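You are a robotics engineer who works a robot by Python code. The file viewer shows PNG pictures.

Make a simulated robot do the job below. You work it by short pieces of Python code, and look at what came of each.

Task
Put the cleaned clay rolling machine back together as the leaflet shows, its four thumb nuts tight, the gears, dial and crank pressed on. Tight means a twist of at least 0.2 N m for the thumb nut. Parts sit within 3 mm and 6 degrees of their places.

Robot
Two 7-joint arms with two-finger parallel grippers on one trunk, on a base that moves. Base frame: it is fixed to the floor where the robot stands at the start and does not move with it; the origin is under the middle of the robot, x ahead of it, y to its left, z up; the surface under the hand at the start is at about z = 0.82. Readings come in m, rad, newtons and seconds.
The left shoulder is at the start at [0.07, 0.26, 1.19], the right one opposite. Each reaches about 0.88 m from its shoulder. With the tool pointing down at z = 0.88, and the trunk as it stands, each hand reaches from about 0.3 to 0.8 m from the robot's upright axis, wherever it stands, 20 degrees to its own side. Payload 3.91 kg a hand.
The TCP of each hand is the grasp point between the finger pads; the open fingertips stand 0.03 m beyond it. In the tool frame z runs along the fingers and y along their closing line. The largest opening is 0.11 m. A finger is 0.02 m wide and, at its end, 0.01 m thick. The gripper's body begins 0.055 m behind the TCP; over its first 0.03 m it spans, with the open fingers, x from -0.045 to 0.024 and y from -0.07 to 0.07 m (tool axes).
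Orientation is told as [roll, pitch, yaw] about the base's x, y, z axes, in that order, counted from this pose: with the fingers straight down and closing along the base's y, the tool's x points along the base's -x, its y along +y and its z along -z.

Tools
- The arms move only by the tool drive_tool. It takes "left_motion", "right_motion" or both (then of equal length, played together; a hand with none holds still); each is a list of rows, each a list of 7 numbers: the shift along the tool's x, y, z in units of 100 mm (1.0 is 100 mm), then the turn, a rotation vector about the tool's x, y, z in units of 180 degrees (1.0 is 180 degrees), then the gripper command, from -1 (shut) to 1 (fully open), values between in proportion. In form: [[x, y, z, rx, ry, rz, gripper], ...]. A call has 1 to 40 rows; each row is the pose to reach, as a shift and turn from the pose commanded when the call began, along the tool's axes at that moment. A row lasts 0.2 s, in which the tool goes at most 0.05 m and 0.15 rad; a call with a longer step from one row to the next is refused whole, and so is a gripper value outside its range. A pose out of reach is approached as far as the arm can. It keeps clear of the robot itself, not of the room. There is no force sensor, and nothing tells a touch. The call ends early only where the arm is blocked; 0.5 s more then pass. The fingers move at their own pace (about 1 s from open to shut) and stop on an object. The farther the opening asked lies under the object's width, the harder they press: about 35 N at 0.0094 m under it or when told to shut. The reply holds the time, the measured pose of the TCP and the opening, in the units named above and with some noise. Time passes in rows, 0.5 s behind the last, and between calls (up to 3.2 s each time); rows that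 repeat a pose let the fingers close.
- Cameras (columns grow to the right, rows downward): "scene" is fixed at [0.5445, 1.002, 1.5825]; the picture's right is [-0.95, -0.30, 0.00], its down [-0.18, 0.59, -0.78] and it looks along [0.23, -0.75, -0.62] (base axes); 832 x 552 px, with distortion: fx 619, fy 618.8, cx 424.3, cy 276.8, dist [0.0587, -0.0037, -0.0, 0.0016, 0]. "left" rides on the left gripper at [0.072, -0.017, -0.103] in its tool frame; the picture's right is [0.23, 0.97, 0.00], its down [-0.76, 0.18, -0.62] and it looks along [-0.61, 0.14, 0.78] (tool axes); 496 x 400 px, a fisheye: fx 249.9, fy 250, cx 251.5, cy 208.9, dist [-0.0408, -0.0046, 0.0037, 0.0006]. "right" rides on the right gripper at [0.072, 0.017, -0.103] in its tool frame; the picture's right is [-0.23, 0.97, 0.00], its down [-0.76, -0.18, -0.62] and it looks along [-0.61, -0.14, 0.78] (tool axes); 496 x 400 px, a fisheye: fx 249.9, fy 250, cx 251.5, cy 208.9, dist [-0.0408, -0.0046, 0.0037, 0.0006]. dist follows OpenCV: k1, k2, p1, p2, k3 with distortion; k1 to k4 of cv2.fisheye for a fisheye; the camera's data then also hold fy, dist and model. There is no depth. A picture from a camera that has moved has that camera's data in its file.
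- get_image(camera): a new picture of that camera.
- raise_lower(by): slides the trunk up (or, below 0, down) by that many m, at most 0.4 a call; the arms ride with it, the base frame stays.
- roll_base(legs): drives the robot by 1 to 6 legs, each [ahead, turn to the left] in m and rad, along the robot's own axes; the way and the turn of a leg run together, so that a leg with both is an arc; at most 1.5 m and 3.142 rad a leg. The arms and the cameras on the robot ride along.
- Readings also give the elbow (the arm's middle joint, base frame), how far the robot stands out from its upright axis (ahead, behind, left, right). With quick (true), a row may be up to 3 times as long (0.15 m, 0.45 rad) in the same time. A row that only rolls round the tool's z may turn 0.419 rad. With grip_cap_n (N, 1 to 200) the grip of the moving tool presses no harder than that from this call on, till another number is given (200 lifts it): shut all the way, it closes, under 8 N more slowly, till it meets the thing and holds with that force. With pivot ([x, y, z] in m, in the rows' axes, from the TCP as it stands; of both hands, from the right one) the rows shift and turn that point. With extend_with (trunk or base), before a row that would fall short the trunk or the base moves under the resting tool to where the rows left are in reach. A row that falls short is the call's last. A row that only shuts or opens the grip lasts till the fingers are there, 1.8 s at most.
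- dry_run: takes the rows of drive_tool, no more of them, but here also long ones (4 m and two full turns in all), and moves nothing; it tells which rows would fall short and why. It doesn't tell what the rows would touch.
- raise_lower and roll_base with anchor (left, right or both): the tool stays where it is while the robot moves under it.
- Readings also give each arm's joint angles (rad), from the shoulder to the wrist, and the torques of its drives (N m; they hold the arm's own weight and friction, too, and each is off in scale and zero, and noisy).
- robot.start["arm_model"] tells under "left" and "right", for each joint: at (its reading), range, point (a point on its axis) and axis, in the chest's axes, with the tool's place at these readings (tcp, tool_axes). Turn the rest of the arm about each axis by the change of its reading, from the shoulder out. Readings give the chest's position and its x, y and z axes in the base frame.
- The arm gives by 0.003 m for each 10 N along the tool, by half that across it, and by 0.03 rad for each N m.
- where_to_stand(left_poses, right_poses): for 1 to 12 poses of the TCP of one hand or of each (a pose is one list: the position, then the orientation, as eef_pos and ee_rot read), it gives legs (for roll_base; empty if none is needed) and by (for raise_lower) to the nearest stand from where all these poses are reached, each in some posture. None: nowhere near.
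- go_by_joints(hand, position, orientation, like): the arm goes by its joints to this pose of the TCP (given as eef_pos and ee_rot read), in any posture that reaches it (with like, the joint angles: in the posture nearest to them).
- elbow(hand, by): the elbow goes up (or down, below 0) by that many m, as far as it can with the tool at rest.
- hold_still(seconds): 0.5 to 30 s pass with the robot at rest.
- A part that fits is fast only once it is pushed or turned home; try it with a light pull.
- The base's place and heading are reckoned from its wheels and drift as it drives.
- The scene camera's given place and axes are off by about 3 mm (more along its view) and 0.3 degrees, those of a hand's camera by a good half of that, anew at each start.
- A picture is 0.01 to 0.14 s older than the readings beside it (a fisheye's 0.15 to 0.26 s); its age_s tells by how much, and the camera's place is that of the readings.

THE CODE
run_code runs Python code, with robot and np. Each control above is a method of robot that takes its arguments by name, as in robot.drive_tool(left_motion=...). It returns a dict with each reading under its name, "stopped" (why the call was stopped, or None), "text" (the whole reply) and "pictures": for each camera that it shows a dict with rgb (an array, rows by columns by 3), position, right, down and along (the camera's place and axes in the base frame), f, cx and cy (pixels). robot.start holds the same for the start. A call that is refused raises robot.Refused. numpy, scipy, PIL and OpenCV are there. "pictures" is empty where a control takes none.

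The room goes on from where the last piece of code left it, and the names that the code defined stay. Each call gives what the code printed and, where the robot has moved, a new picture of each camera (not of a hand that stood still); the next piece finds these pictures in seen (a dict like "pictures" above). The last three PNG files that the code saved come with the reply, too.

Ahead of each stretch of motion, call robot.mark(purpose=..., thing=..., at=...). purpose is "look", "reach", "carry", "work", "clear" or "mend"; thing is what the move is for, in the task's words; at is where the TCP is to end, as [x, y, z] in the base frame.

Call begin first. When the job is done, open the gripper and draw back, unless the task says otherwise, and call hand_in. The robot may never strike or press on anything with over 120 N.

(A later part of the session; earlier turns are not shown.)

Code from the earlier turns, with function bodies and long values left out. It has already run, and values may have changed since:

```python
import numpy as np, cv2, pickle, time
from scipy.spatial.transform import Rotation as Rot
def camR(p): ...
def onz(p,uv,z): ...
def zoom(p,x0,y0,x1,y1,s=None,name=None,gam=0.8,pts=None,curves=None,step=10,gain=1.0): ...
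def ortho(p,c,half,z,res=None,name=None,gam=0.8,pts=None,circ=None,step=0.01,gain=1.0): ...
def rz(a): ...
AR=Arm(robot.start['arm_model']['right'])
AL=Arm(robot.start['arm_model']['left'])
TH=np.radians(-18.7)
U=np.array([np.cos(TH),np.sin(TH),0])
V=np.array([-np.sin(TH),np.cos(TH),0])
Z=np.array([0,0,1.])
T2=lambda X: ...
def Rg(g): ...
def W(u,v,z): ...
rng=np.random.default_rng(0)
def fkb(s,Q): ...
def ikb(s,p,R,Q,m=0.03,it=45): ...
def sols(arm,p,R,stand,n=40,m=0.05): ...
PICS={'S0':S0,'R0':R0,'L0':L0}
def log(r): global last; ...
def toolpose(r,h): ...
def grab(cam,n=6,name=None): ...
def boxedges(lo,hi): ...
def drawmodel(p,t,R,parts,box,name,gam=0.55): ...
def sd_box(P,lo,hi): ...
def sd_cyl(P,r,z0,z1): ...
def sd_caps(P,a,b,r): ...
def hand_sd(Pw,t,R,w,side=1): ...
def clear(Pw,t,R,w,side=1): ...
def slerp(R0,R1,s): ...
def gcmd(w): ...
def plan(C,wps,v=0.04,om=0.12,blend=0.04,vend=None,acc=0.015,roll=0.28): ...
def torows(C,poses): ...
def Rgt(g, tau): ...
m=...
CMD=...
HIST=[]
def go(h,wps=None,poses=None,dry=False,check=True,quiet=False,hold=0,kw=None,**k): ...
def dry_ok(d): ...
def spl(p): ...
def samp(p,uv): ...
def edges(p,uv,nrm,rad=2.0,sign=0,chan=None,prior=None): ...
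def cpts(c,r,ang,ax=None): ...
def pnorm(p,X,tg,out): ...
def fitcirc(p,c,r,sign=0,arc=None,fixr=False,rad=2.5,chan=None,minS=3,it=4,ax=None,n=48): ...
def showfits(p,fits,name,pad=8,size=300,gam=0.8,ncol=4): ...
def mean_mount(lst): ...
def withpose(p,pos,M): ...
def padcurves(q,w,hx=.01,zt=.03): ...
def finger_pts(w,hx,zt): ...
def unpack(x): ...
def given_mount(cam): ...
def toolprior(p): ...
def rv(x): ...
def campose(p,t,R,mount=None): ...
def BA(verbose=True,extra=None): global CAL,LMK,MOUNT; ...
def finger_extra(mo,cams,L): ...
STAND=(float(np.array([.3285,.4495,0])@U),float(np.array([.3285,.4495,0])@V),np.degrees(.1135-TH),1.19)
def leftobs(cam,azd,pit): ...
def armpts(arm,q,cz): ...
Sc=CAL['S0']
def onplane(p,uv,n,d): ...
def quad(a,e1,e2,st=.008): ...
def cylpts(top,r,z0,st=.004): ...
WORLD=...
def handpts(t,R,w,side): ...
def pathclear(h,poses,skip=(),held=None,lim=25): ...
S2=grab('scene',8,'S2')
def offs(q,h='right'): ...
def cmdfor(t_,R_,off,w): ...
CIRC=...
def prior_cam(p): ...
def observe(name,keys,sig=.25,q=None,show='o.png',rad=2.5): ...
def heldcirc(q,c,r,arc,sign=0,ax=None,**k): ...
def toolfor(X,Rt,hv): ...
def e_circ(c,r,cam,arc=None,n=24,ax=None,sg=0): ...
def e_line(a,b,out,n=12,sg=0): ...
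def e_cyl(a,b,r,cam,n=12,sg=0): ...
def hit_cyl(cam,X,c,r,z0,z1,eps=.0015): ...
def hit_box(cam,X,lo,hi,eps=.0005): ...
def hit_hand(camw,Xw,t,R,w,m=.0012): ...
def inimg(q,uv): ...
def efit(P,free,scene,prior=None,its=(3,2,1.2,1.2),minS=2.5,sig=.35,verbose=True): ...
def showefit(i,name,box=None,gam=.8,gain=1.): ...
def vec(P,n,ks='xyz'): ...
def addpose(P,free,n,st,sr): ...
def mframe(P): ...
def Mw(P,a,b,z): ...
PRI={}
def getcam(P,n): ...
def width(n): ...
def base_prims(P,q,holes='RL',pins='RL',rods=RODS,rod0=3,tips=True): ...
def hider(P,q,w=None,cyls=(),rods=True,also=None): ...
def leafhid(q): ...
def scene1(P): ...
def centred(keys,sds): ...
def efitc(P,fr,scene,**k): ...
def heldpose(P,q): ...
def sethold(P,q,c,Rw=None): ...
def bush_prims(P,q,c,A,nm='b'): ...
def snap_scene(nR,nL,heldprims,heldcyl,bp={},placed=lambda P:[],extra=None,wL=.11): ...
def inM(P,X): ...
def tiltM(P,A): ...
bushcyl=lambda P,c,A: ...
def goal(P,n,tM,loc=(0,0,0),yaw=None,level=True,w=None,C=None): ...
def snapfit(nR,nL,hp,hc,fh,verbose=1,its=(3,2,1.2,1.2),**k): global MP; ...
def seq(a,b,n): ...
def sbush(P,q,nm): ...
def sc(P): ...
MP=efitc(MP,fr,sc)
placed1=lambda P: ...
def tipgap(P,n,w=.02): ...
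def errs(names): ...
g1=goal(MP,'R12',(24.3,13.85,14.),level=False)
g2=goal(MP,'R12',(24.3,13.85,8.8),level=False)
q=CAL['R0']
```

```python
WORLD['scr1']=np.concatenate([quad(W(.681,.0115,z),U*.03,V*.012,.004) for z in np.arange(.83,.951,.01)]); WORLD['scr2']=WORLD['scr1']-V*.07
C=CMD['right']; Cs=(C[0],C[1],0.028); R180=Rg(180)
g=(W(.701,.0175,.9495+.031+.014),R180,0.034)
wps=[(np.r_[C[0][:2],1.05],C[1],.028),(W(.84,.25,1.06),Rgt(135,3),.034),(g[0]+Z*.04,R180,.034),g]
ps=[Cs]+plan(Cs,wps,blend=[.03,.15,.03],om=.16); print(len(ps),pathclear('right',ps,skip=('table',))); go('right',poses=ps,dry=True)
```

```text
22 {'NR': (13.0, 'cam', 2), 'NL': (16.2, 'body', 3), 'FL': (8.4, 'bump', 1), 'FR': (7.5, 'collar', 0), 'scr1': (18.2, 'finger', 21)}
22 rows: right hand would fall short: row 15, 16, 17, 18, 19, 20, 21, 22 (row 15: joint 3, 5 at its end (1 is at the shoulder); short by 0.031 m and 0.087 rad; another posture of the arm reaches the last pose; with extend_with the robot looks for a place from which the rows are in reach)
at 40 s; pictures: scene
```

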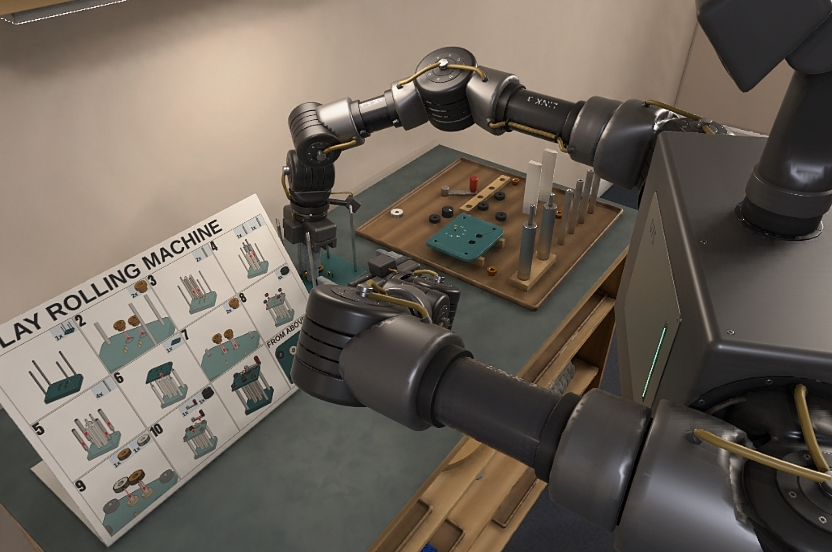

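```python
def margin(arm,p,R,cz,q0=None,stand=None,n=30):
    """best joint margin within the present posture family"""
    st=stand or STAND; Rb=rz(TH+np.radians(st[2])); c=W(st[0],st[1],cz)
    q0=np.array(last['right_joint angles' if arm is AR else 'left_joint angles']) if q0 is None else q0
    Q=q0+rng.normal(0,1,(n,7))*[.5,.5,.4,.4,.3,.4,1.5]
    Q,e=ikb(arm,Rb.T@(p-c),Rb.T@R,Q,0.01,50); Q=Q[(e<5e-4)&(Q[:,2]<-.5)&(Q[:,0]>0)]
    if not len(Q): return None,None
    m=np.minimum(Q-arm.rng[:,0],arm.rng[:,1]-Q).min(1); return m.max(),Q[m.argmax()]
T_={'scr1 hi':(W(.701,.0175,1.03),Rg(180)),'scr2 hi':(W(.701,-.0525,1.03),Rg(180)),'scr put':(W(.891,.489,.97),Rg(0)),'scr put hi':(W(.891,.46,1.1),Rg(0)),
 'rollL':(W(.586,.249,1.03),Rg(90)),'rollL t20':(W(.586,.249,1.03),Rgt(180,20)),'rollL t20b':(W(.586,.249,1.03),Rgt(135,20)),'rollS':(W(.586,.169,1.02),Rg(90)),'rollS t20':(W(.586,.169,1.02),Rgt(180,20)),
 'roll put':(W(.923,.46,1.0),Rg(90)),'roll put t20':(W(.923,.46,1.02),Rgt(90,20)),'roll put t20 0':(W(.923,.46,1.02),Rgt(0,20)),'roll hi':(W(.923,.46,1.15),Rg(90)),
 'sp1':(W(.587,-.066,1.0),Rg(90)),'sp4':(W(.586,.084,1.0),Rg(90)),'FL top':(W(.936,.529,1.135),Rg(90)),'FR top':(W(.936,.421,1.135),Rg(90)),'NR top':(W(.862,.421,1.135),Rg(90)),'FL low':(W(.936,.529,.98),Rg(90))}
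czs=(1.24,1.28,1.32,1.36,1.40,1.43); print(czs)
for k,(p,R) in T_.items(): print('%-15s'%k,[None if (m:=margin(AR,p,R,cz)[0]) is None else round(float(m),2) for cz in czs])
print('left',[None if (m:=margin(AL,CMD['left'][0],CMD['left'][1],cz)[0]) is None else round(float(m),2) for cz in czs])
```

```text
(1.24, 1.28, 1.32, 1.36, 1.4, 1.43)
scr1 hi         [0.1, 0.12, 0.28, 0.22, 0.51, 0.5]
scr2 hi         [0.15, 0.07, 0.28, 0.37, 0.43, 0.55]
scr put         [0.29, 0.31, 0.34, 0.38, 0.42, 0.45]
scr put hi      [0.17, 0.24, 0.25, 0.31, 0.31, 0.33]
rollL           [None, None, None, 0.01, 0.1, 0.17]
rollL t20       [None, 0.06, 0.13, 0.19, 0.28, 0.33]
rollL t20b      [0.01, 0.04, 0.16, 0.24, 0.32, 0.38]
rollS           [0.02, 0.03, 0.08, 0.15, 0.23, 0.3]
rollS t20       [None, None, None, 0.04, 0.2, 0.3]
roll put        [0.27, 0.3, 0.33, 0.37, 0.38, 0.41]
roll put t20    [0.41, 0.46, 0.52, 0.55, 0.58, 0.61]
roll put t20 0  [0.24, 0.27, 0.3, 0.34, 0.41, 0.45]
roll hi         [0.05, 0.14, 0.2, 0.24, 0.27, 0.3]
sp1             [0.42, 0.42, 0.54, 0.62, 0.71, 0.45]
sp4             [0.23, 0.25, 0.31, 0.37, 0.45, 0.5]
FL top          [None, None, 0.1, 0.19, 0.22, 0.24]
FR top          [0.07, 0.13, 0.18, 0.24, 0.26, 0.31]
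NR top          [0.16, 0.22, 0.25, 0.29, 0.31, 0.33]
FL low          [0.21, 0.25, 0.19, 0.07, None, None]
left [0.21, 0.2, 0.17, 0.13, 0.07, None]
at 40 s; pictures: none, as the robot has not moved
```

```python
C=CMD['right']
robot.mark(purpose='clear',thing='second bush',at=[float(x) for x in C[0]+Z*.15])
r=go('right',poses=[(C[0],C[1],0.028)])
r=log(robot.raise_lower(by=0.15,anchor='left')); print(r['text'])
CMD['right']=(C[0]+Z*.15,C[1],.028)
for h in ('left','right'):
    p,R=toolpose(r,h); print(h,T2(p-CMD[h][0])*1e3,T2(Rot.from_matrix(R@CMD[h][1].T).as_rotvec())*1e3)
print(T2(np.array(r['left_elbow'])))
```

```text
t 40.8 rows 1 stopped None TCP uvz [0.9228 0.4829 0.8702] err mm uvz [ 0.6 -0.9 -0.2] rot mrad [ 1.9 -1.4  1.3] w 0.0277 q [1.653, 0.543, -2.077, 1.011, -1.056, 0.358, 1.218] tq [24.95, -0.77, 5.8, -1.61, 0.0, 0.23, -0.06] chest 1.1884
time: 43.4
left_eef_pos: [0.8837, 0.2513, 0.9454]
left_ee_rot: [-0.001, -1.326, -0.569]
left_gripper_width: 0.11
left_joint angles: [1.243, -0.41, -2.445, 1.143, 0.358, -0.96, 1.93]
left_joint torques: [13.8, -8.38, 9.79, 1.06, 2.04, -0.5, -0.42]
left_elbow: [0.6968, 0.5836, 1.1883]
left hand out of reach, approached as far as the arm can: row 1
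right_eef_pos: [1.0292, 0.1614, 1.0002]
right_ee_rot: [0.0, -0.154, 1.019]
right_gripper_width: 0.0277
right_joint angles: [1.658, 0.539, -2.103, 1.014, -1.031, 0.368, 1.234]
right_joint torques: [25.96, -1.19, 5.59, -1.67, -0.1, 0.21, -0.05]
right_elbow: [0.7794, 0.0697, 1.3331]
trunk travel left (down, up): [-0.829, 0.111]
robot x, y, heading: [0.3296, 0.448, 0.113]
stands out: [0.717, 0.284, 0.335, 0.511]
chest position: [0.328, 0.4499, 1.3195]
chest axes: [[0.9934, 0.1143, -0.0001], [-0.1143, 0.9934, 0.0002], [0.0001, -0.0002, 1.0]]
left [2.7764 0.7555 1.0767] [-0.1265  0.4953  0.7524]
right [  0.8895  -0.9111 -20.1927] [ 2.1014 -0.4835  1.473 ]
[0.4729 0.7762 1.1883]
at 43 s; pictures: scene, right
```

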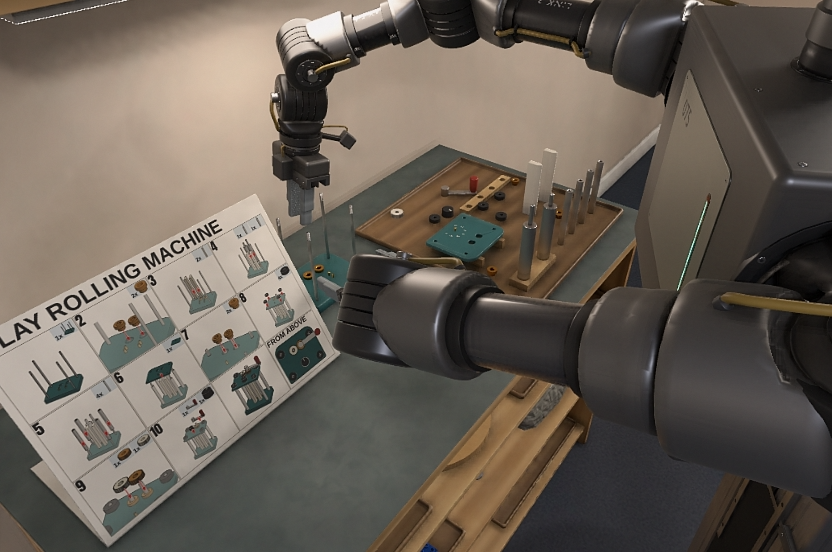

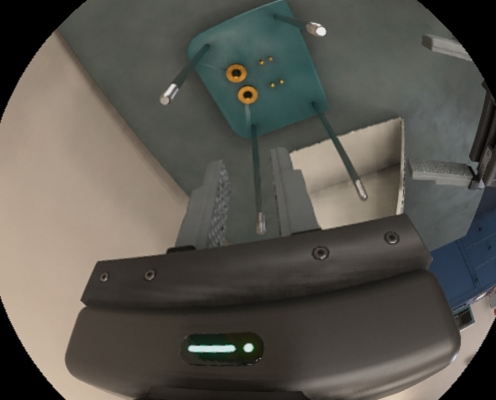

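```python
CMD['right']=(C[0]+Z*.13,C[1],.028); STAND=STAND[:3]+(1.32,)
robot.mark(purpose='mend',thing='left elbow, off its joint stop',at=[float(x) for x in CMD['left'][0]])
r=log(robot.elbow(hand='left',by=-0.09)); print(r['text'])
for h in ('left','right'):
    p,R=toolpose(r,h); print(h,T2(p-CMD[h][0])*1e3,T2(Rot.from_matrix(R@CMD[h][1].T).as_rotvec())*1e3)
R14=grab('right',6,'R14'); L14=grab('left',6,'L14')
MP.update(b2a=24.15,b2b=14.,b2z=5.)
bushes=lambda P,q:{**sbush(P,q,'b1'),**sbush(P,q,'b2')}
def sc(P):
    out=[]
    for n in ('R14','L14'):
        q=getcam(P,n); pr=base_prims(P,q,holes=''); pr.update(bushes(P,q)); out.append((q,pr,hider(P,q,width(n))))
    return out
fr={k+j:(1 if j!='z' else 2) for k in ('b1','b2') for j in 'abz'}; addpose(MP,fr,'R14',.8,1.8); addpose(MP,fr,'L14',1,1.8)
MP=efitc(MP,fr,sc); showefit(0,'a.png'); showefit(1,'b.png',(220,20,320,100))
```

```text
time: 44.7
left_eef_pos: [0.8831, 0.25, 0.9455]
left_ee_rot: [0.0, -1.326, -0.572]
left_gripper_width: 0.11
left_joint angles: [0.948, -0.258, -1.997, 1.119, 0.553, -0.745, 1.203]
left_joint torques: [12.79, -12.38, 9.82, 3.71, 2.43, 0.31, -0.35]
left_elbow: [0.6656, 0.6273, 1.1011]
right_eef_pos: [1.0296, 0.1625, 0.9993]
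right_ee_rot: [0.0, -0.154, 1.019]
right_gripper_width: 0.0277
right_joint angles: [1.66, 0.541, -2.103, 1.018, -1.033, 0.37, 1.236]
right_joint torques: [25.25, -1.2, 5.46, -2.02, -0.02, 0.16, -0.06]
right_elbow: [0.7794, 0.0697, 1.3331]
trunk travel left (down, up): [-0.829, 0.111]
robot x, y, heading: [0.3296, 0.448, 0.113]
stands out: [0.717, 0.284, 0.329, 0.511]
chest position: [0.3284, 0.4504, 1.3178]
chest axes: [[0.9934, 0.1144, -0.0003], [-0.1144, 0.9934, 0.0002], [0.0003, -0.0002, 1.0]]
left [ 2.6249 -0.6682  1.1767] [ 0.1092  0.4368 -1.2773]
right [ 0.9157  0.2591 -1.0927] [ 2.1014 -0.4835  1.473 ]
b1a=24.66(0.27) b1b=-13.76(0.26) b1z=5.46(0.31) b2a=25.02(0.29) b2b=14.13(0.30) b2z=5.34(0.33) R14.x=-0.54(0.08) R14.rx=0.86(0.77) R14.y=-1.19(0.08) R14.ry=-1.72(0.75) R14.z=-0.22(0.18) R14.rz=-3.28(0.89) L14.x=-0.43(0.36) L14.rx=0.09(1.29) L14.y=-0.75(0.23) L14.ry=0.98(1.57) L14.z=-0.97(0.28) L14.rz=-1.08(1.50)
at 45 s; pictures: scene, a.png, b.png
```

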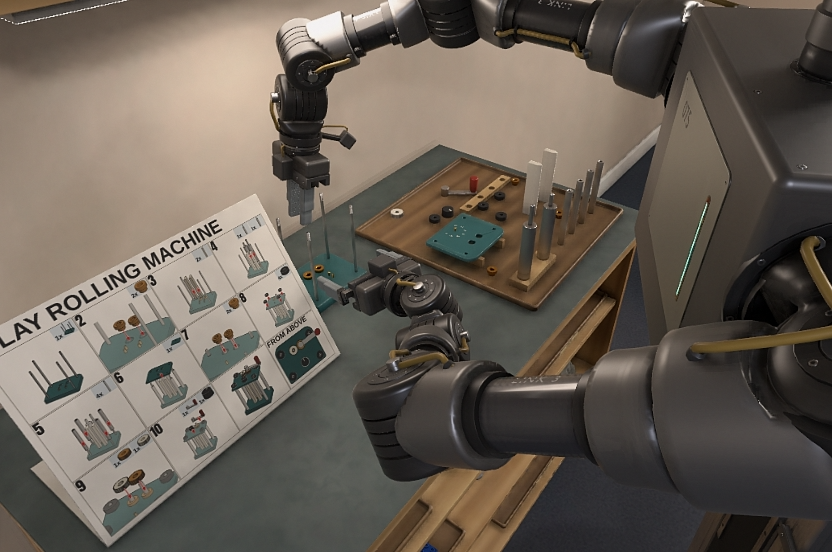

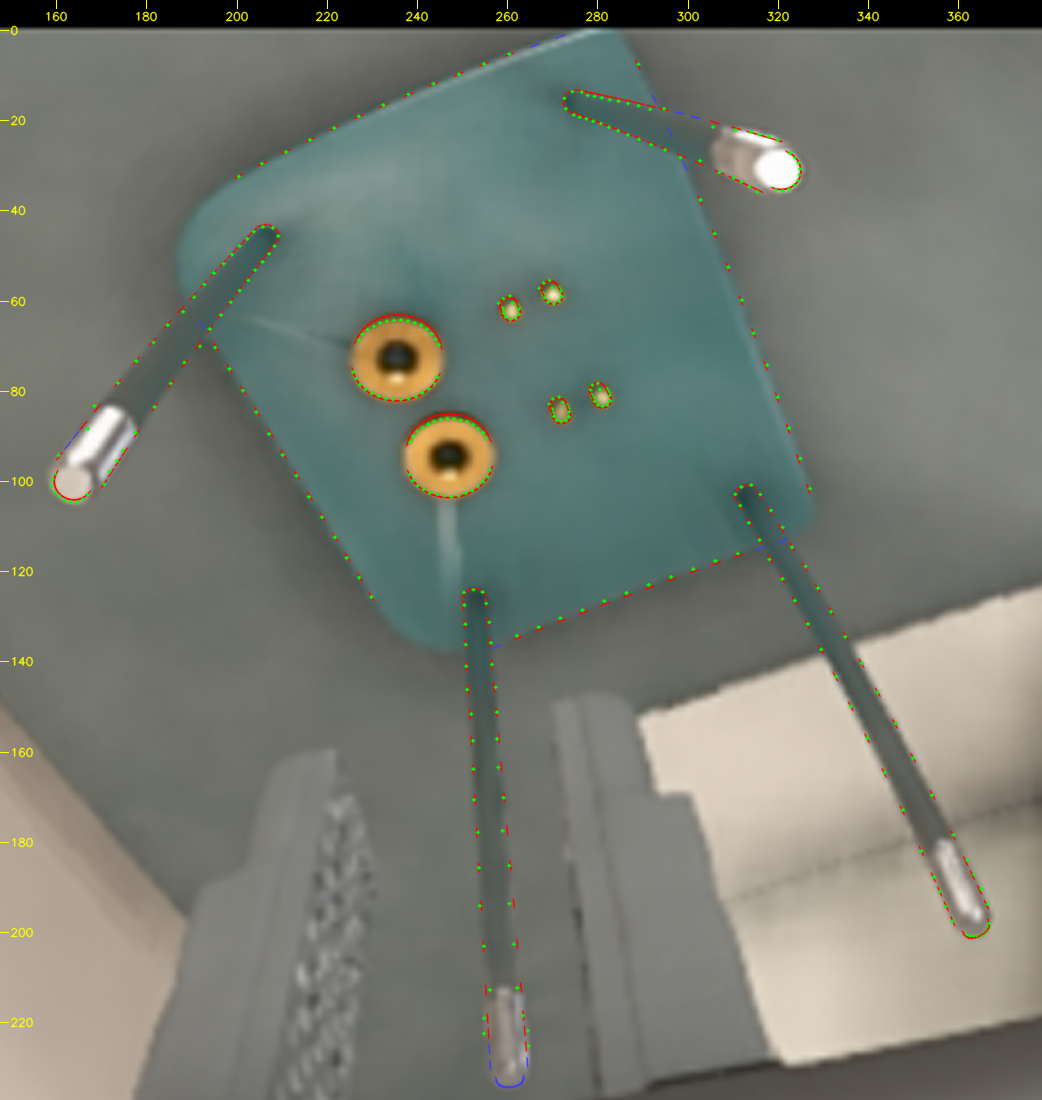

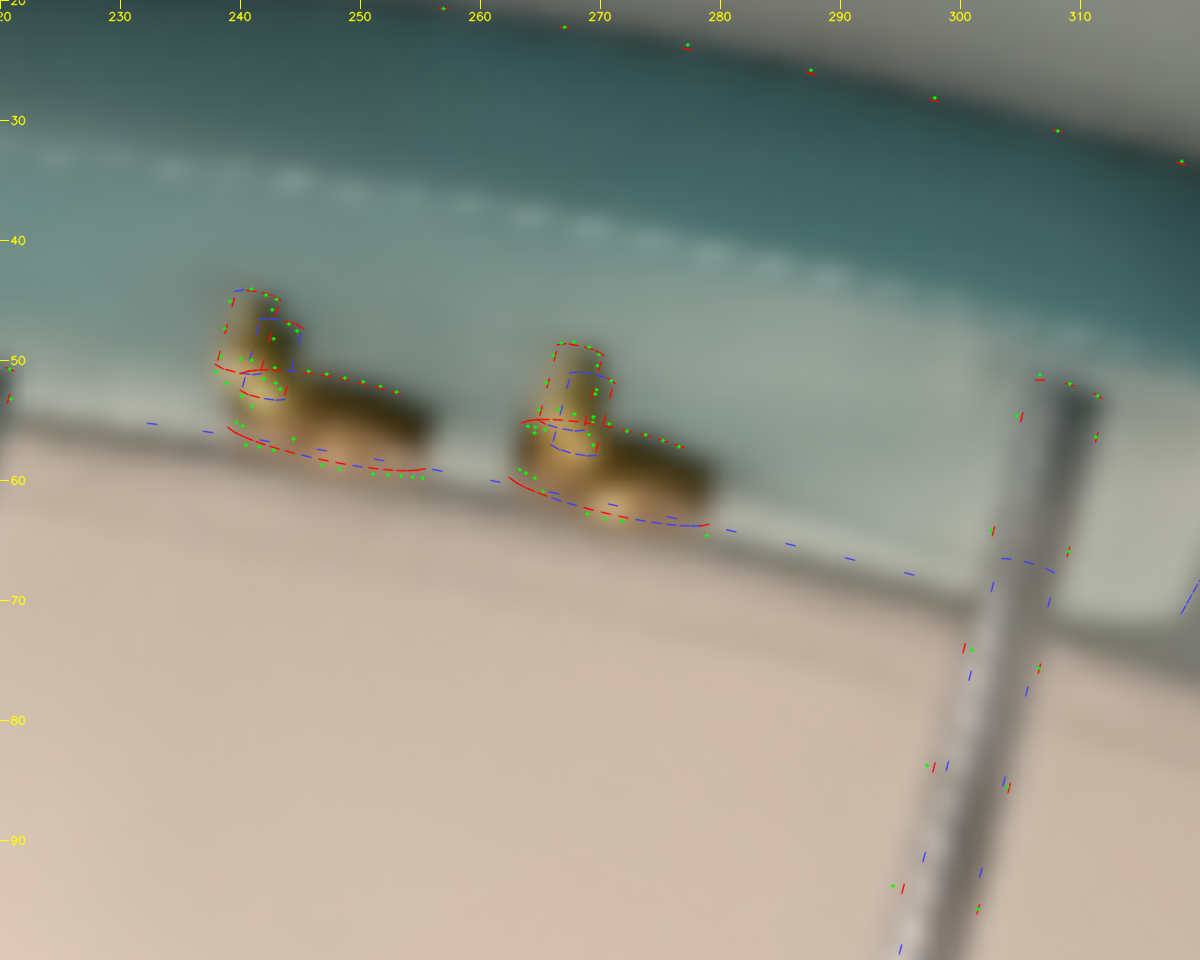

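```python
MP['ah']=24.8
C=CMD['right']; g=(W(.701,.0175,.9495+.031+.012),R180,0.034)
wps=[(np.r_[C[0][:2],1.05],C[1],.028),(W(.83,.24,1.06),Rgt(135,3),.034),(g[0]+Z*.045,R180,.034),g]
ps=plan(C,wps,blend=[.03,.15,.03],om=.14); print(len(ps),pathclear('right',ps,skip=('table',)))
robot.mark(purpose='reach',thing='first scraper',at=[float(x) for x in g[0]-Z*.03])
r=go('right',poses=ps,hold=2)
R15=grab('right',6,'R15'); zoom(R15,130,20,400,250,name='a.png')
```

```text
18 {'scr1': (16.7, 'finger', 17)}
NOT MOVED 20 rows: right hand would fall short: row 13, 14, 15, 16, 17, 18, 19, 20 (row 13: joint 3, 5 at its end (1 is at the shoulder); short by 0.003 m and 0.0 rad; another posture of the arm reaches the last pose; with extend_with the robot looks for a place from which the rows are in reach)
Traceback (most recent call last):
  File "code53", line 7, in <module>
    r=go('right',poses=ps,hold=2)
  File "code19", line 13, in go
    if not dry_ok(d): print('NOT MOVED',len(rows),'rows:',d['text']); raise RuntimeError('dry run')
                                                                      ^^^^^^^^^^^^^^^^^^^^^^^^^^^^^
RuntimeError: dry run
at 45 s; pictures: scene
```

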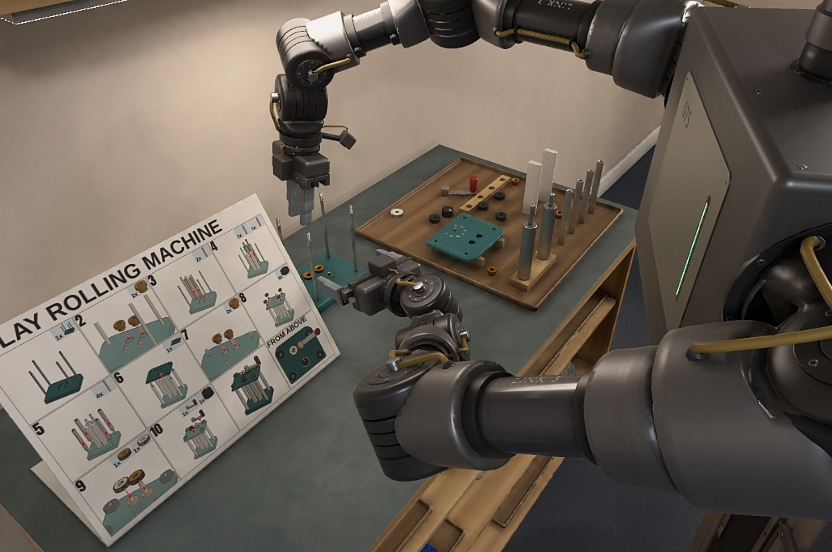

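```python
def family(p,R,cz=None,n=200,k=8):
    Q=sols(AR,p,R,STAND[:3]+(cz or STAND[3],),n,0.0); Q=Q[(Q[:,2]<0)&(Q[:,0]>-.3)]
    if not len(Q): print('none'); return
    el=fkb(AR,Q)[3][:,3]@rz(.1135).T+W(STAND[0],STAND[1],cz or STAND[3]); o=np.argsort(el[:,2])[np.linspace(0,len(Q)-1,k).astype(int)]
    print(np.round(np.c_[Q,el@U,el@V,el[:,2]][o],2))
for i in (8,12,17): print(i,T2(ps[i][0])); family(ps[i][0],ps[i][1])
```

```text
8 [0.8276 0.2465 1.0563]
[[ 1.74  1.16 -1.82  1.52 -1.47  0.13  0.05  0.64  0.1   1.34]
 [ 1.77  1.16 -1.87  1.52 -1.45  0.14  0.06  0.64  0.1   1.35]
 [ 1.82  1.15 -1.94  1.53 -1.41  0.16  0.07  0.64  0.1   1.35]
 [ 2.06  1.09 -2.35  1.58 -1.21  0.27  0.14  0.64  0.11  1.39]
 [ 2.13  1.05 -2.49  1.59 -1.12  0.31  0.17  0.64  0.12  1.41]
 [ 2.14  1.05 -2.52  1.6  -1.1   0.32  0.18  0.64  0.12  1.41]
 [ 2.16  1.03 -2.56  1.6  -1.07  0.33  0.19  0.65  0.12  1.41]
 [ 2.16  1.03 -2.57  1.6  -1.07  0.33  0.19  0.65  0.12  1.41]]
12 [0.7522 0.1059 1.0464]
[[ 2.46  1.5  -2.57  1.67 -1.47  0.07 -0.67  0.54  0.01  1.34]
 [ 2.46  1.5  -2.57  1.67 -1.47  0.07 -0.67  0.54  0.01  1.34]
 [ 2.46  1.5  -2.57  1.67 -1.47  0.07 -0.67  0.54  0.01  1.34]
 [ 2.46  1.5  -2.57  1.67 -1.47  0.07 -0.67  0.54  0.01  1.34]
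 [ 2.46  1.5  -2.57  1.67 -1.47  0.07 -0.67  0.54  0.01  1.34]
 [ 2.46  1.5  -2.57  1.67 -1.47  0.07 -0.67  0.54  0.01  1.34]
 [ 2.46  1.5  -2.57  1.67 -1.47  0.07 -0.67  0.54  0.01  1.34]
 [ 2.46  1.5  -2.57  1.67 -1.47  0.07 -0.67  0.54  0.01  1.34]]
17 [0.701  0.0175 0.9925]
[[ 1.98  1.75 -2.1   1.59 -1.45 -0.07 -1.27  0.47 -0.03  1.29]
 [ 1.93  1.74 -2.07  1.6  -1.44 -0.06 -1.27  0.47 -0.03  1.29]
 [ 1.79  1.73 -1.96  1.61 -1.4  -0.04 -1.25  0.48 -0.03  1.3 ]
 [ 1.52  1.72 -1.76  1.62 -1.33 -0.   -1.23  0.48 -0.03  1.32]
 [ 1.14  1.72 -1.47  1.64 -1.24  0.04 -1.2   0.48 -0.03  1.33]
 [ 1.02  1.72 -1.38  1.64 -1.21  0.05 -1.19  0.48 -0.03  1.34]
 [ 0.78  1.73 -1.2   1.65 -1.15  0.08 -1.17  0.49 -0.02  1.35]
 [ 0.4   1.77 -0.95  1.67 -1.02  0.14 -1.12  0.5  -0.02  1.38]]
at 45 s; pictures: none, as the robot has not moved
```

```python
for tau in (0,10,18):
  for zmid in (1.0,1.02):
    Rs=Rgt(180,tau); tip=W(.701,.0175,.9495+.012); g=(tip-Rs[:,2]*.031,Rs,0.034)
    wps=[(np.r_[C[0][:2],1.04],C[1],.028),(W(.90,.36,1.04),Rgt(100,5),.034),(W(.80,.17,zmid),Rgt(150,tau),.034),g]
    ps=plan(C,wps,blend=[.02,.06,.1],om=.14); print(tau,zmid,pathclear('right',ps,skip=('table',))); go('right',poses=ps,dry=True)
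family(g[0],g[1]); family(g[0]-V*.07,g[1])
```

```text
0 1.0 {'FR': (21.0, 'finger', 3), 'scr1': (13.1, 'finger', 16)}
18 rows: every row is in reach
0 1.02 {'FR': (21.0, 'finger', 3), 'scr1': (14.2, 'finger', 16)}
18 rows: every row is in reach
10 1.0 {'FR': (20.9, 'finger', 3), 'scr1': (12.1, 'finger', 15)}
17 rows: right hand would fall short: row 17 (row 17: joint 3, 5 at its end (1 is at the shoulder); short by 0.011 m and 0.035 rad; another posture of the arm reaches the last pose; with extend_with the robot looks for a place from which the rows are in reach)
10 1.02 {'FR': (21.0, 'finger', 3), 'scr1': (13.2, 'finger', 16)}
18 rows: right hand would fall short: row 17, 18 (row 17: joint 3, 5 at its end (1 is at the shoulder); short by 0.004 m and 0.017 rad; another posture of the arm reaches the last pose; with extend_with the robot looks for a place from which the rows are in reach)
18 1.0 {'FR': (21.0, 'finger', 3), 'scr1': (11.0, 'finger', 16)}
18 rows: every row is in reach
18 1.02 {'FR': (21.0, 'finger', 3), 'scr1': (12.0, 'finger', 16)}
18 rows: every row is in reach
[[ 2.    1.42 -2.45  1.26 -1.47  0.28 -1.35  0.57  0.02  1.33]
 [ 2.04  1.41 -2.5   1.26 -1.45  0.29 -1.35  0.57  0.02  1.33]
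 [ 2.06  1.41 -2.54  1.27 -1.44  0.3  -1.34  0.57  0.02  1.33]
 [ 2.08  1.41 -2.56  1.27 -1.43  0.3  -1.34  0.57  0.02  1.34]
 [ 2.08  1.41 -2.56  1.27 -1.43  0.3  -1.34  0.57  0.02  1.34]
 [ 2.08  1.41 -2.57  1.27 -1.43  0.3  -1.34  0.57  0.03  1.34]
 [ 2.08  1.41 -2.57  1.27 -1.43  0.3  -1.34  0.57  0.03  1.34]
 [ 2.08  1.41 -2.57  1.27 -1.43  0.3  -1.34  0.57  0.03  1.34]]
[[ 1.82  1.39 -2.39  0.92 -1.47  0.36 -1.66  0.58  0.03  1.32]
 [ 1.84  1.38 -2.41  0.92 -1.46  0.37 -1.65  0.58  0.03  1.32]
 [ 1.84  1.38 -2.42  0.92 -1.46  0.37 -1.65  0.58  0.03  1.32]
 [ 1.9   1.38 -2.51  0.94 -1.43  0.4  -1.63  0.58  0.03  1.33]
 [ 1.91  1.37 -2.52  0.94 -1.43  0.41 -1.63  0.58  0.03  1.33]
 [ 1.93  1.37 -2.57  0.95 -1.41  0.42 -1.62  0.58  0.03  1.33]
 [ 1.93  1.37 -2.57  0.95 -1.41  0.42 -1.62  0.58  0.03  1.33]
 [ 1.93  1.37 -2.57  0.95 -1.41  0.42 -1.62  0.58  0.03  1.33]]
at 45 s; pictures: scene
```

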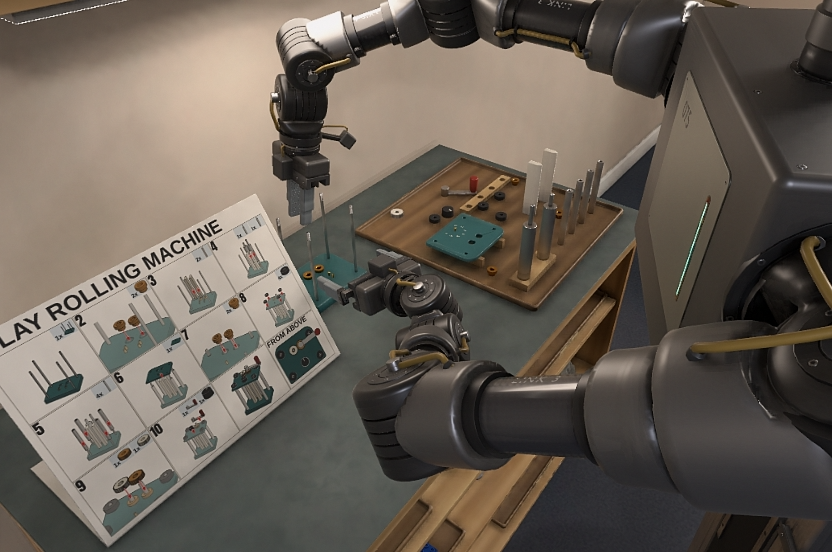

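```python
g=(W(.701,.0175,.9495+.031+.013),R180,0.034)
wps=[(np.r_[C[0][:2],1.04],C[1],.028),(W(.90,.36,1.04),Rgt(100,5),.034),(W(.80,.17,1.0),Rgt(150,0),.034),g]
ps=plan(C,wps,blend=[.02,.06,.1],om=.14); print(pathclear('right',ps,skip=('table',)))
r=go('right',poses=ps,hold=2)
R15=grab('right',6,'R15'); zoom(R15,130,20,400,250,name='a.png')
```

```text
{'FR': (21.0, 'finger', 3), 'scr1': (14.0, 'finger', 16)}
t 49.2 rows 20 stopped None TCP uvz [0.7015 0.0159 0.9921] err mm uvz [ 0.5 -1.6 -1.4] rot mrad [ 4.  -1.  -1.2] w 0.0339 q [1.73, 1.728, -1.925, 1.597, -1.372, -0.026, -1.257] tq [5.69, -4.28, 7.26, 0.53, -0.22, 0.08, -0.06] chest 1.3216
at 49 s; pictures: scene, right, a.png
```

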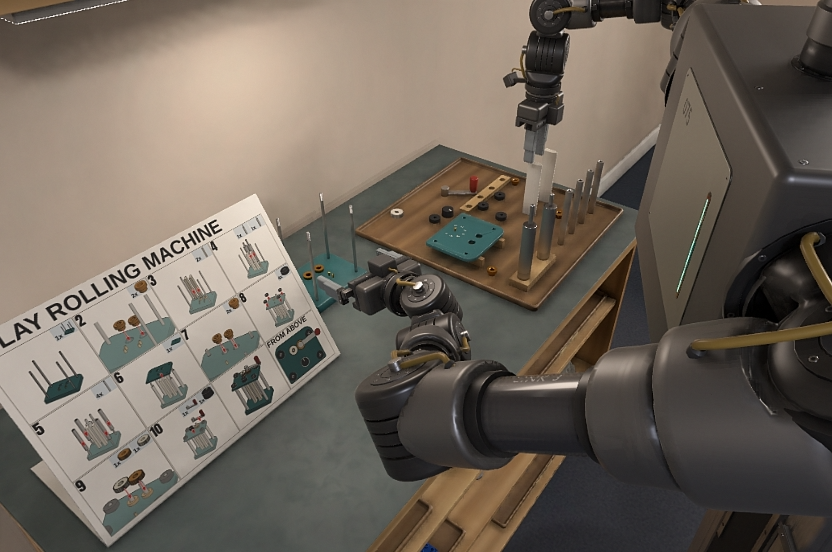

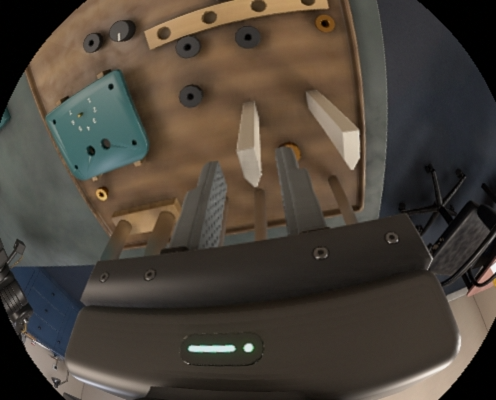

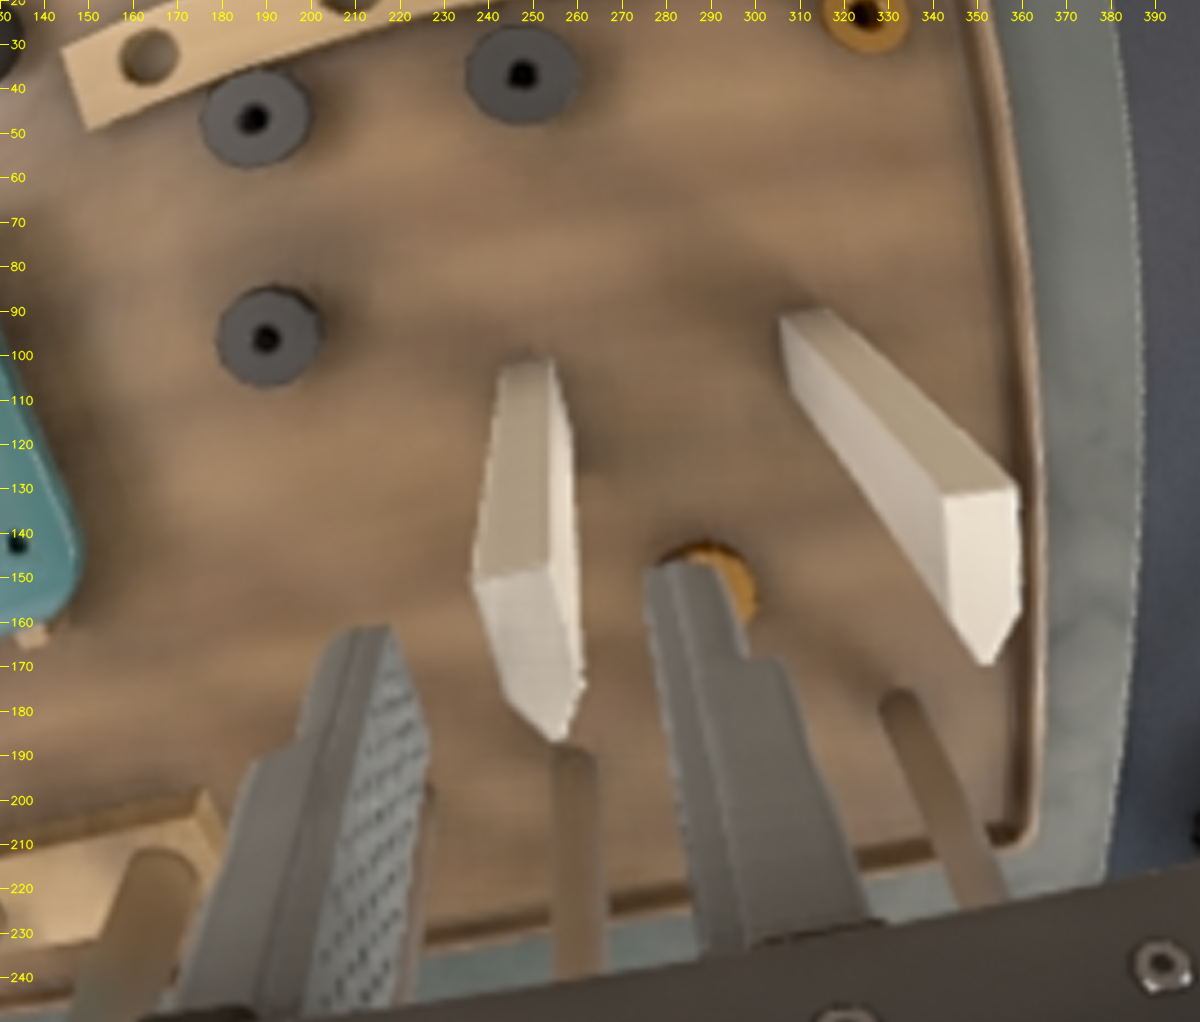

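```python
CIRC.update(bushA=(.0047,1),bushB=(.0047,1))
observe('R15',['nut1','nut2','nut3','nut4','c1','c2','c3','c4','h1','h2','bushA','bushB'],rad=3)
x,ix,sd=BA(1,finger_extra)
def prism_prims(prof,z0,z1,c,A,cam,nm,n=10,skip=()):
    """convex prism, profile counter-clockwise in mm; visible edges"""
    pf=np.array(prof,float); m=len(pf); cl=A.T@(cam-c)*1e3; w=lambda a,z:c+A@np.array([a[0],a[1],z])*1e-3
    nr=[np.array([pf[(i+1)%m][1]-pf[i][1],pf[i][0]-pf[(i+1)%m][0],0]) for i in range(m)]; ln=[np.linalg.norm(v) for v in nr]; nr=[v/l for v,l in zip(nr,ln)]
    key=(nm,np.round(cam,1).tobytes())
    if key not in VIS: VIS[key]=([(cl[:2]-pf[i])@nr[i][:2]>0 for i in range(m)],cl[2]>z1,cl[2]<z0,[l>3 for l in ln])
    fr_,top,bot,long=VIS[key]; pr={}
    for i in range(m):
        a,b=pf[i],pf[(i+1)%m]; d=(b-a)/ln[i]*min(1.5,ln[i]*.3)
        if long[i]:
            if top or fr_[i]: pr['%st%d'%(nm,i)]=e_line(w(a+d,z1),w(b-d,z1),A@(nr[i]+Z),5)
            if bot or fr_[i]: pr['%sb%d'%(nm,i)]=e_line(w(a+d,z0),w(b-d,z0),A@(nr[i]-Z),5)
        if (fr_[i]!=fr_[i-1]) or (fr_[i] and i in (0,m-1)): pr['%sv%d'%(nm,i)]=e_line(w(a,z0+4),w(a,z1-4),A@(nr[i]+nr[i-1]),n)
    return {k:v for k,v in pr.items() if k not in skip}
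VIS={}
MP.update(sh=6.,sL1=20.,sL=30.,st=1.,sH=122.)
def sprof(P): return [(0,-P['sh']),(P['sL1'],-P['sh']),(P['sL'],-P['st']),(P['sL'],P['st']),(P['sL1'],P['sh']),(0,P['sh'])]
def scr_prims(P,q,c,A,nm='s'): return prism_prims(sprof(P),-P['sH'],0,c,A,q['position'],nm)
MP.update(s1u=711.,s1v=17.5,s2u=711.,s2v=-52.5,sz=948.,s1y=0.,s2y=0.)
def sc(P):
    out=[]
    for n in ('R15','R0','S2'):
        q=CAL[n] if n!='S2' else withpose(S2,CAL['S0']['position'],camR(CAL['S0'])); pr={}
        for k in ('s1','s2'): pr.update(scr_prims(P,q,W(P[k+'u'],P[k+'v'],P['sz'])*1e-3,rz(TH+np.pi+P[k+'y']*1e-3),k+n))
        out.append((q,pr,(lambda nm,X,q=q,n=n:hit_hand(q['position'],X,*q['T'],.034 if n=='R15' else .11)) if n!='S2' else (lambda nm,X:np.zeros(len(X),bool))))
    return out
MP=efit(MP,dict(s1u=3,s1v=3,s2u=3,s2v=3,sz=3,s1y=30,s2y=30,sh=.5,sL1=2,sL=2,st=.5,sH=4),sc,its=(4,2.5,1.5,1.2),verbose=2)
showefit(0,'a.png'); showefit(1,'b.png')
```

```text
nut1 d px [-0.76  0.22] r 3.42 rms 0.14 48
nut2 d px [-1.91  0.13] r 3.81 rms 0.05 48
nut3 d px [-0.47 -1.02] r 3.51 rms 0.09 48
nut4 d px [-1.29  0.73] r 3.79 rms 0.07 48
c1 d px [-0.25  0.08] r 3.02 rms 0.06 48
c2 d px [-0.77  0.67] r 3.06 rms 0.09 48
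c3 d px [-1.12  0.56] r 3.47 rms 0.06 48
c4 d px [-0.46  0.59] r 3.14 rms 0.07 48
h1 d px [-0.55  0.09] r 7.23 rms 0.12 48
h2 d px [-0.33  0.33] r 7.09 rms 0.08 48
bushA d px [-0.21  0.38] r 4.39 rms 0.09 48
bushB d px [-1.   -0.28] r 4.24 rms 0.13 48
cost 99.68238001234084 dof 484
right [ 0.93  0.66 -0.85 -2.72  3.21  1.8 ] +- [0.25 0.18 0.4  0.97 1.22 1.06]
left [ 1.13  0.57 -2.19 -0.07  1.03  3.8 ] +- [0.79 0.77 0.95 1.89 1.91 1.74]
scene [ 3.5  -4.58 -0.99  2.85 -1.47  4.36] +- [2.4  1.98 2.25 1.76 1.95 1.86]
odo [-4.74  2.89  2.66] +- [0.89 0.77 2.05]
L0 rms 0.24 [ 0.2  0.1  0.1 -0.  -0.4  0.7] []
L2 rms 0.55 [-0.2  0.  -0.3 -0.   0.3 -0. ] []
R0 rms 0.18 [-0.2 -0.1 -0.1 -0.6  0.1  0.4] []
R1 rms 0.19 [-0.  -0.3 -0.2  0.1 -0.1  0.2] []
R15 rms 0.1 [-0.2 -0.6 -0.  -0.1  0.5 -1.2] []
R2 rms 0.09 [-0.3 -0.7  0.  -0.2  0.4  1.2] []
R3 rms 0.07 [-0.   0.   0.5 -0.1  0.1 -0.1] []
R4 rms 0.04 [ 0.5  0.5  0.2  0.6 -0.2 -0.3] []
R9 rms 0.13 [ 0.3  1.1 -0.2 -0.1 -0.6 -1. ] []
S0 rms 0.22  []
s1u=710.20(0.21) s1v=18.43(0.13) s2u=709.95(0.18) s2v=-52.06(0.14) sz=950.59(0.18) s1y=19.61(8.36) s2y=-5.40(7.51) sh=6.06(0.07) sL1=21.30(0.45) sL=30.21(0.53) st=1.43(0.32) sH=126.14(0.50)
   s1R15t0:5/-0.05/0.08 s1R15v0:10/-0.02/0.17 s1R15t1:5/-0.60/0.60 s1R15t3:5/0.28/0.31 s1R15t4:2/0.77/0.77 s1R15b4:5/0.02/0.14 s1R15v4:10/0.14/0.18 s1R15t5:1/0.98/0.98 s1R15b5:4/0.45/0.45 s1R15v5:10/0.17/0.24 s2R15t0:5/-0.01/0.11 s2R15b0:5/-0.40/0.40 s2R15v0:10/0.00/0.14 s2R15t1:5/0.05/0.05 s2R15b1:5/-0.11/0.11 s2R15v2:10/-0.22/0.24 s2R15t3:5/-0.08/0.10 s2R15t4:5/-0.01/0.09 s2R15t5:5/0.98/0.98 s2R15b5:5/-0.02/0.09 s2R15v5:10/-0.01/0.19
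   s1R0t0:5/0.18/0.18 s1R0t1:5/0.22/0.22 s1R0v2:10/0.90/0.90 s1R0t3:5/-0.21/0.21 s1R0b3:5/-0.18/0.18 s1R0t4:4/-0.40/0.40 s1R0b4:5/-0.00/0.04 s1R0t5:5/-0.19/0.19 s1R0v5:10/-0.23/0.23 s2R0t0:5/-0.03/0.17 s2R0t1:5/-0.37/0.37 s2R0b1:5/0.56/0.56 s2R0v1:10/0.34/0.34 s2R0t3:5/-0.14/0.14 s2R0b3:5/0.01/0.09 s2R0t4:3/-0.41/0.41 s2R0b4:5/0.07/0.16 s2R0t5:5/-0.23/0.23 s2R0v5:10/-0.12/0.17
   s1S2t0:5/0.00/0.06 s1S2b0:4/0.06/0.07 s1S2v0:10/-0.02/0.13 s1S2t1:5/-0.17/0.17 s1S2b1:2/0.22/0.67 s1S2t3:5/-0.17/0.17 s1S2v3:10/-0.20/0.34 s1S2t4:5/0.10/0.15 s1S2t5:5/0.09/0.13 s2S2t0:5/0.06/0.06 s2S2b0:5/0.20/0.20 s2S2v0:10/-0.12/0.30 s2S2t1:5/0.10/0.10 s2S2b1:5/-0.50/0.63 s2S2t3:5/-0.03/0.08 s2S2v3:10/0.78/0.78 s2S2t4:5/0.11/0.16 s2S2t5:5/0.02/0.09
at 49 s; pictures: o.png, a.png, b.png
```

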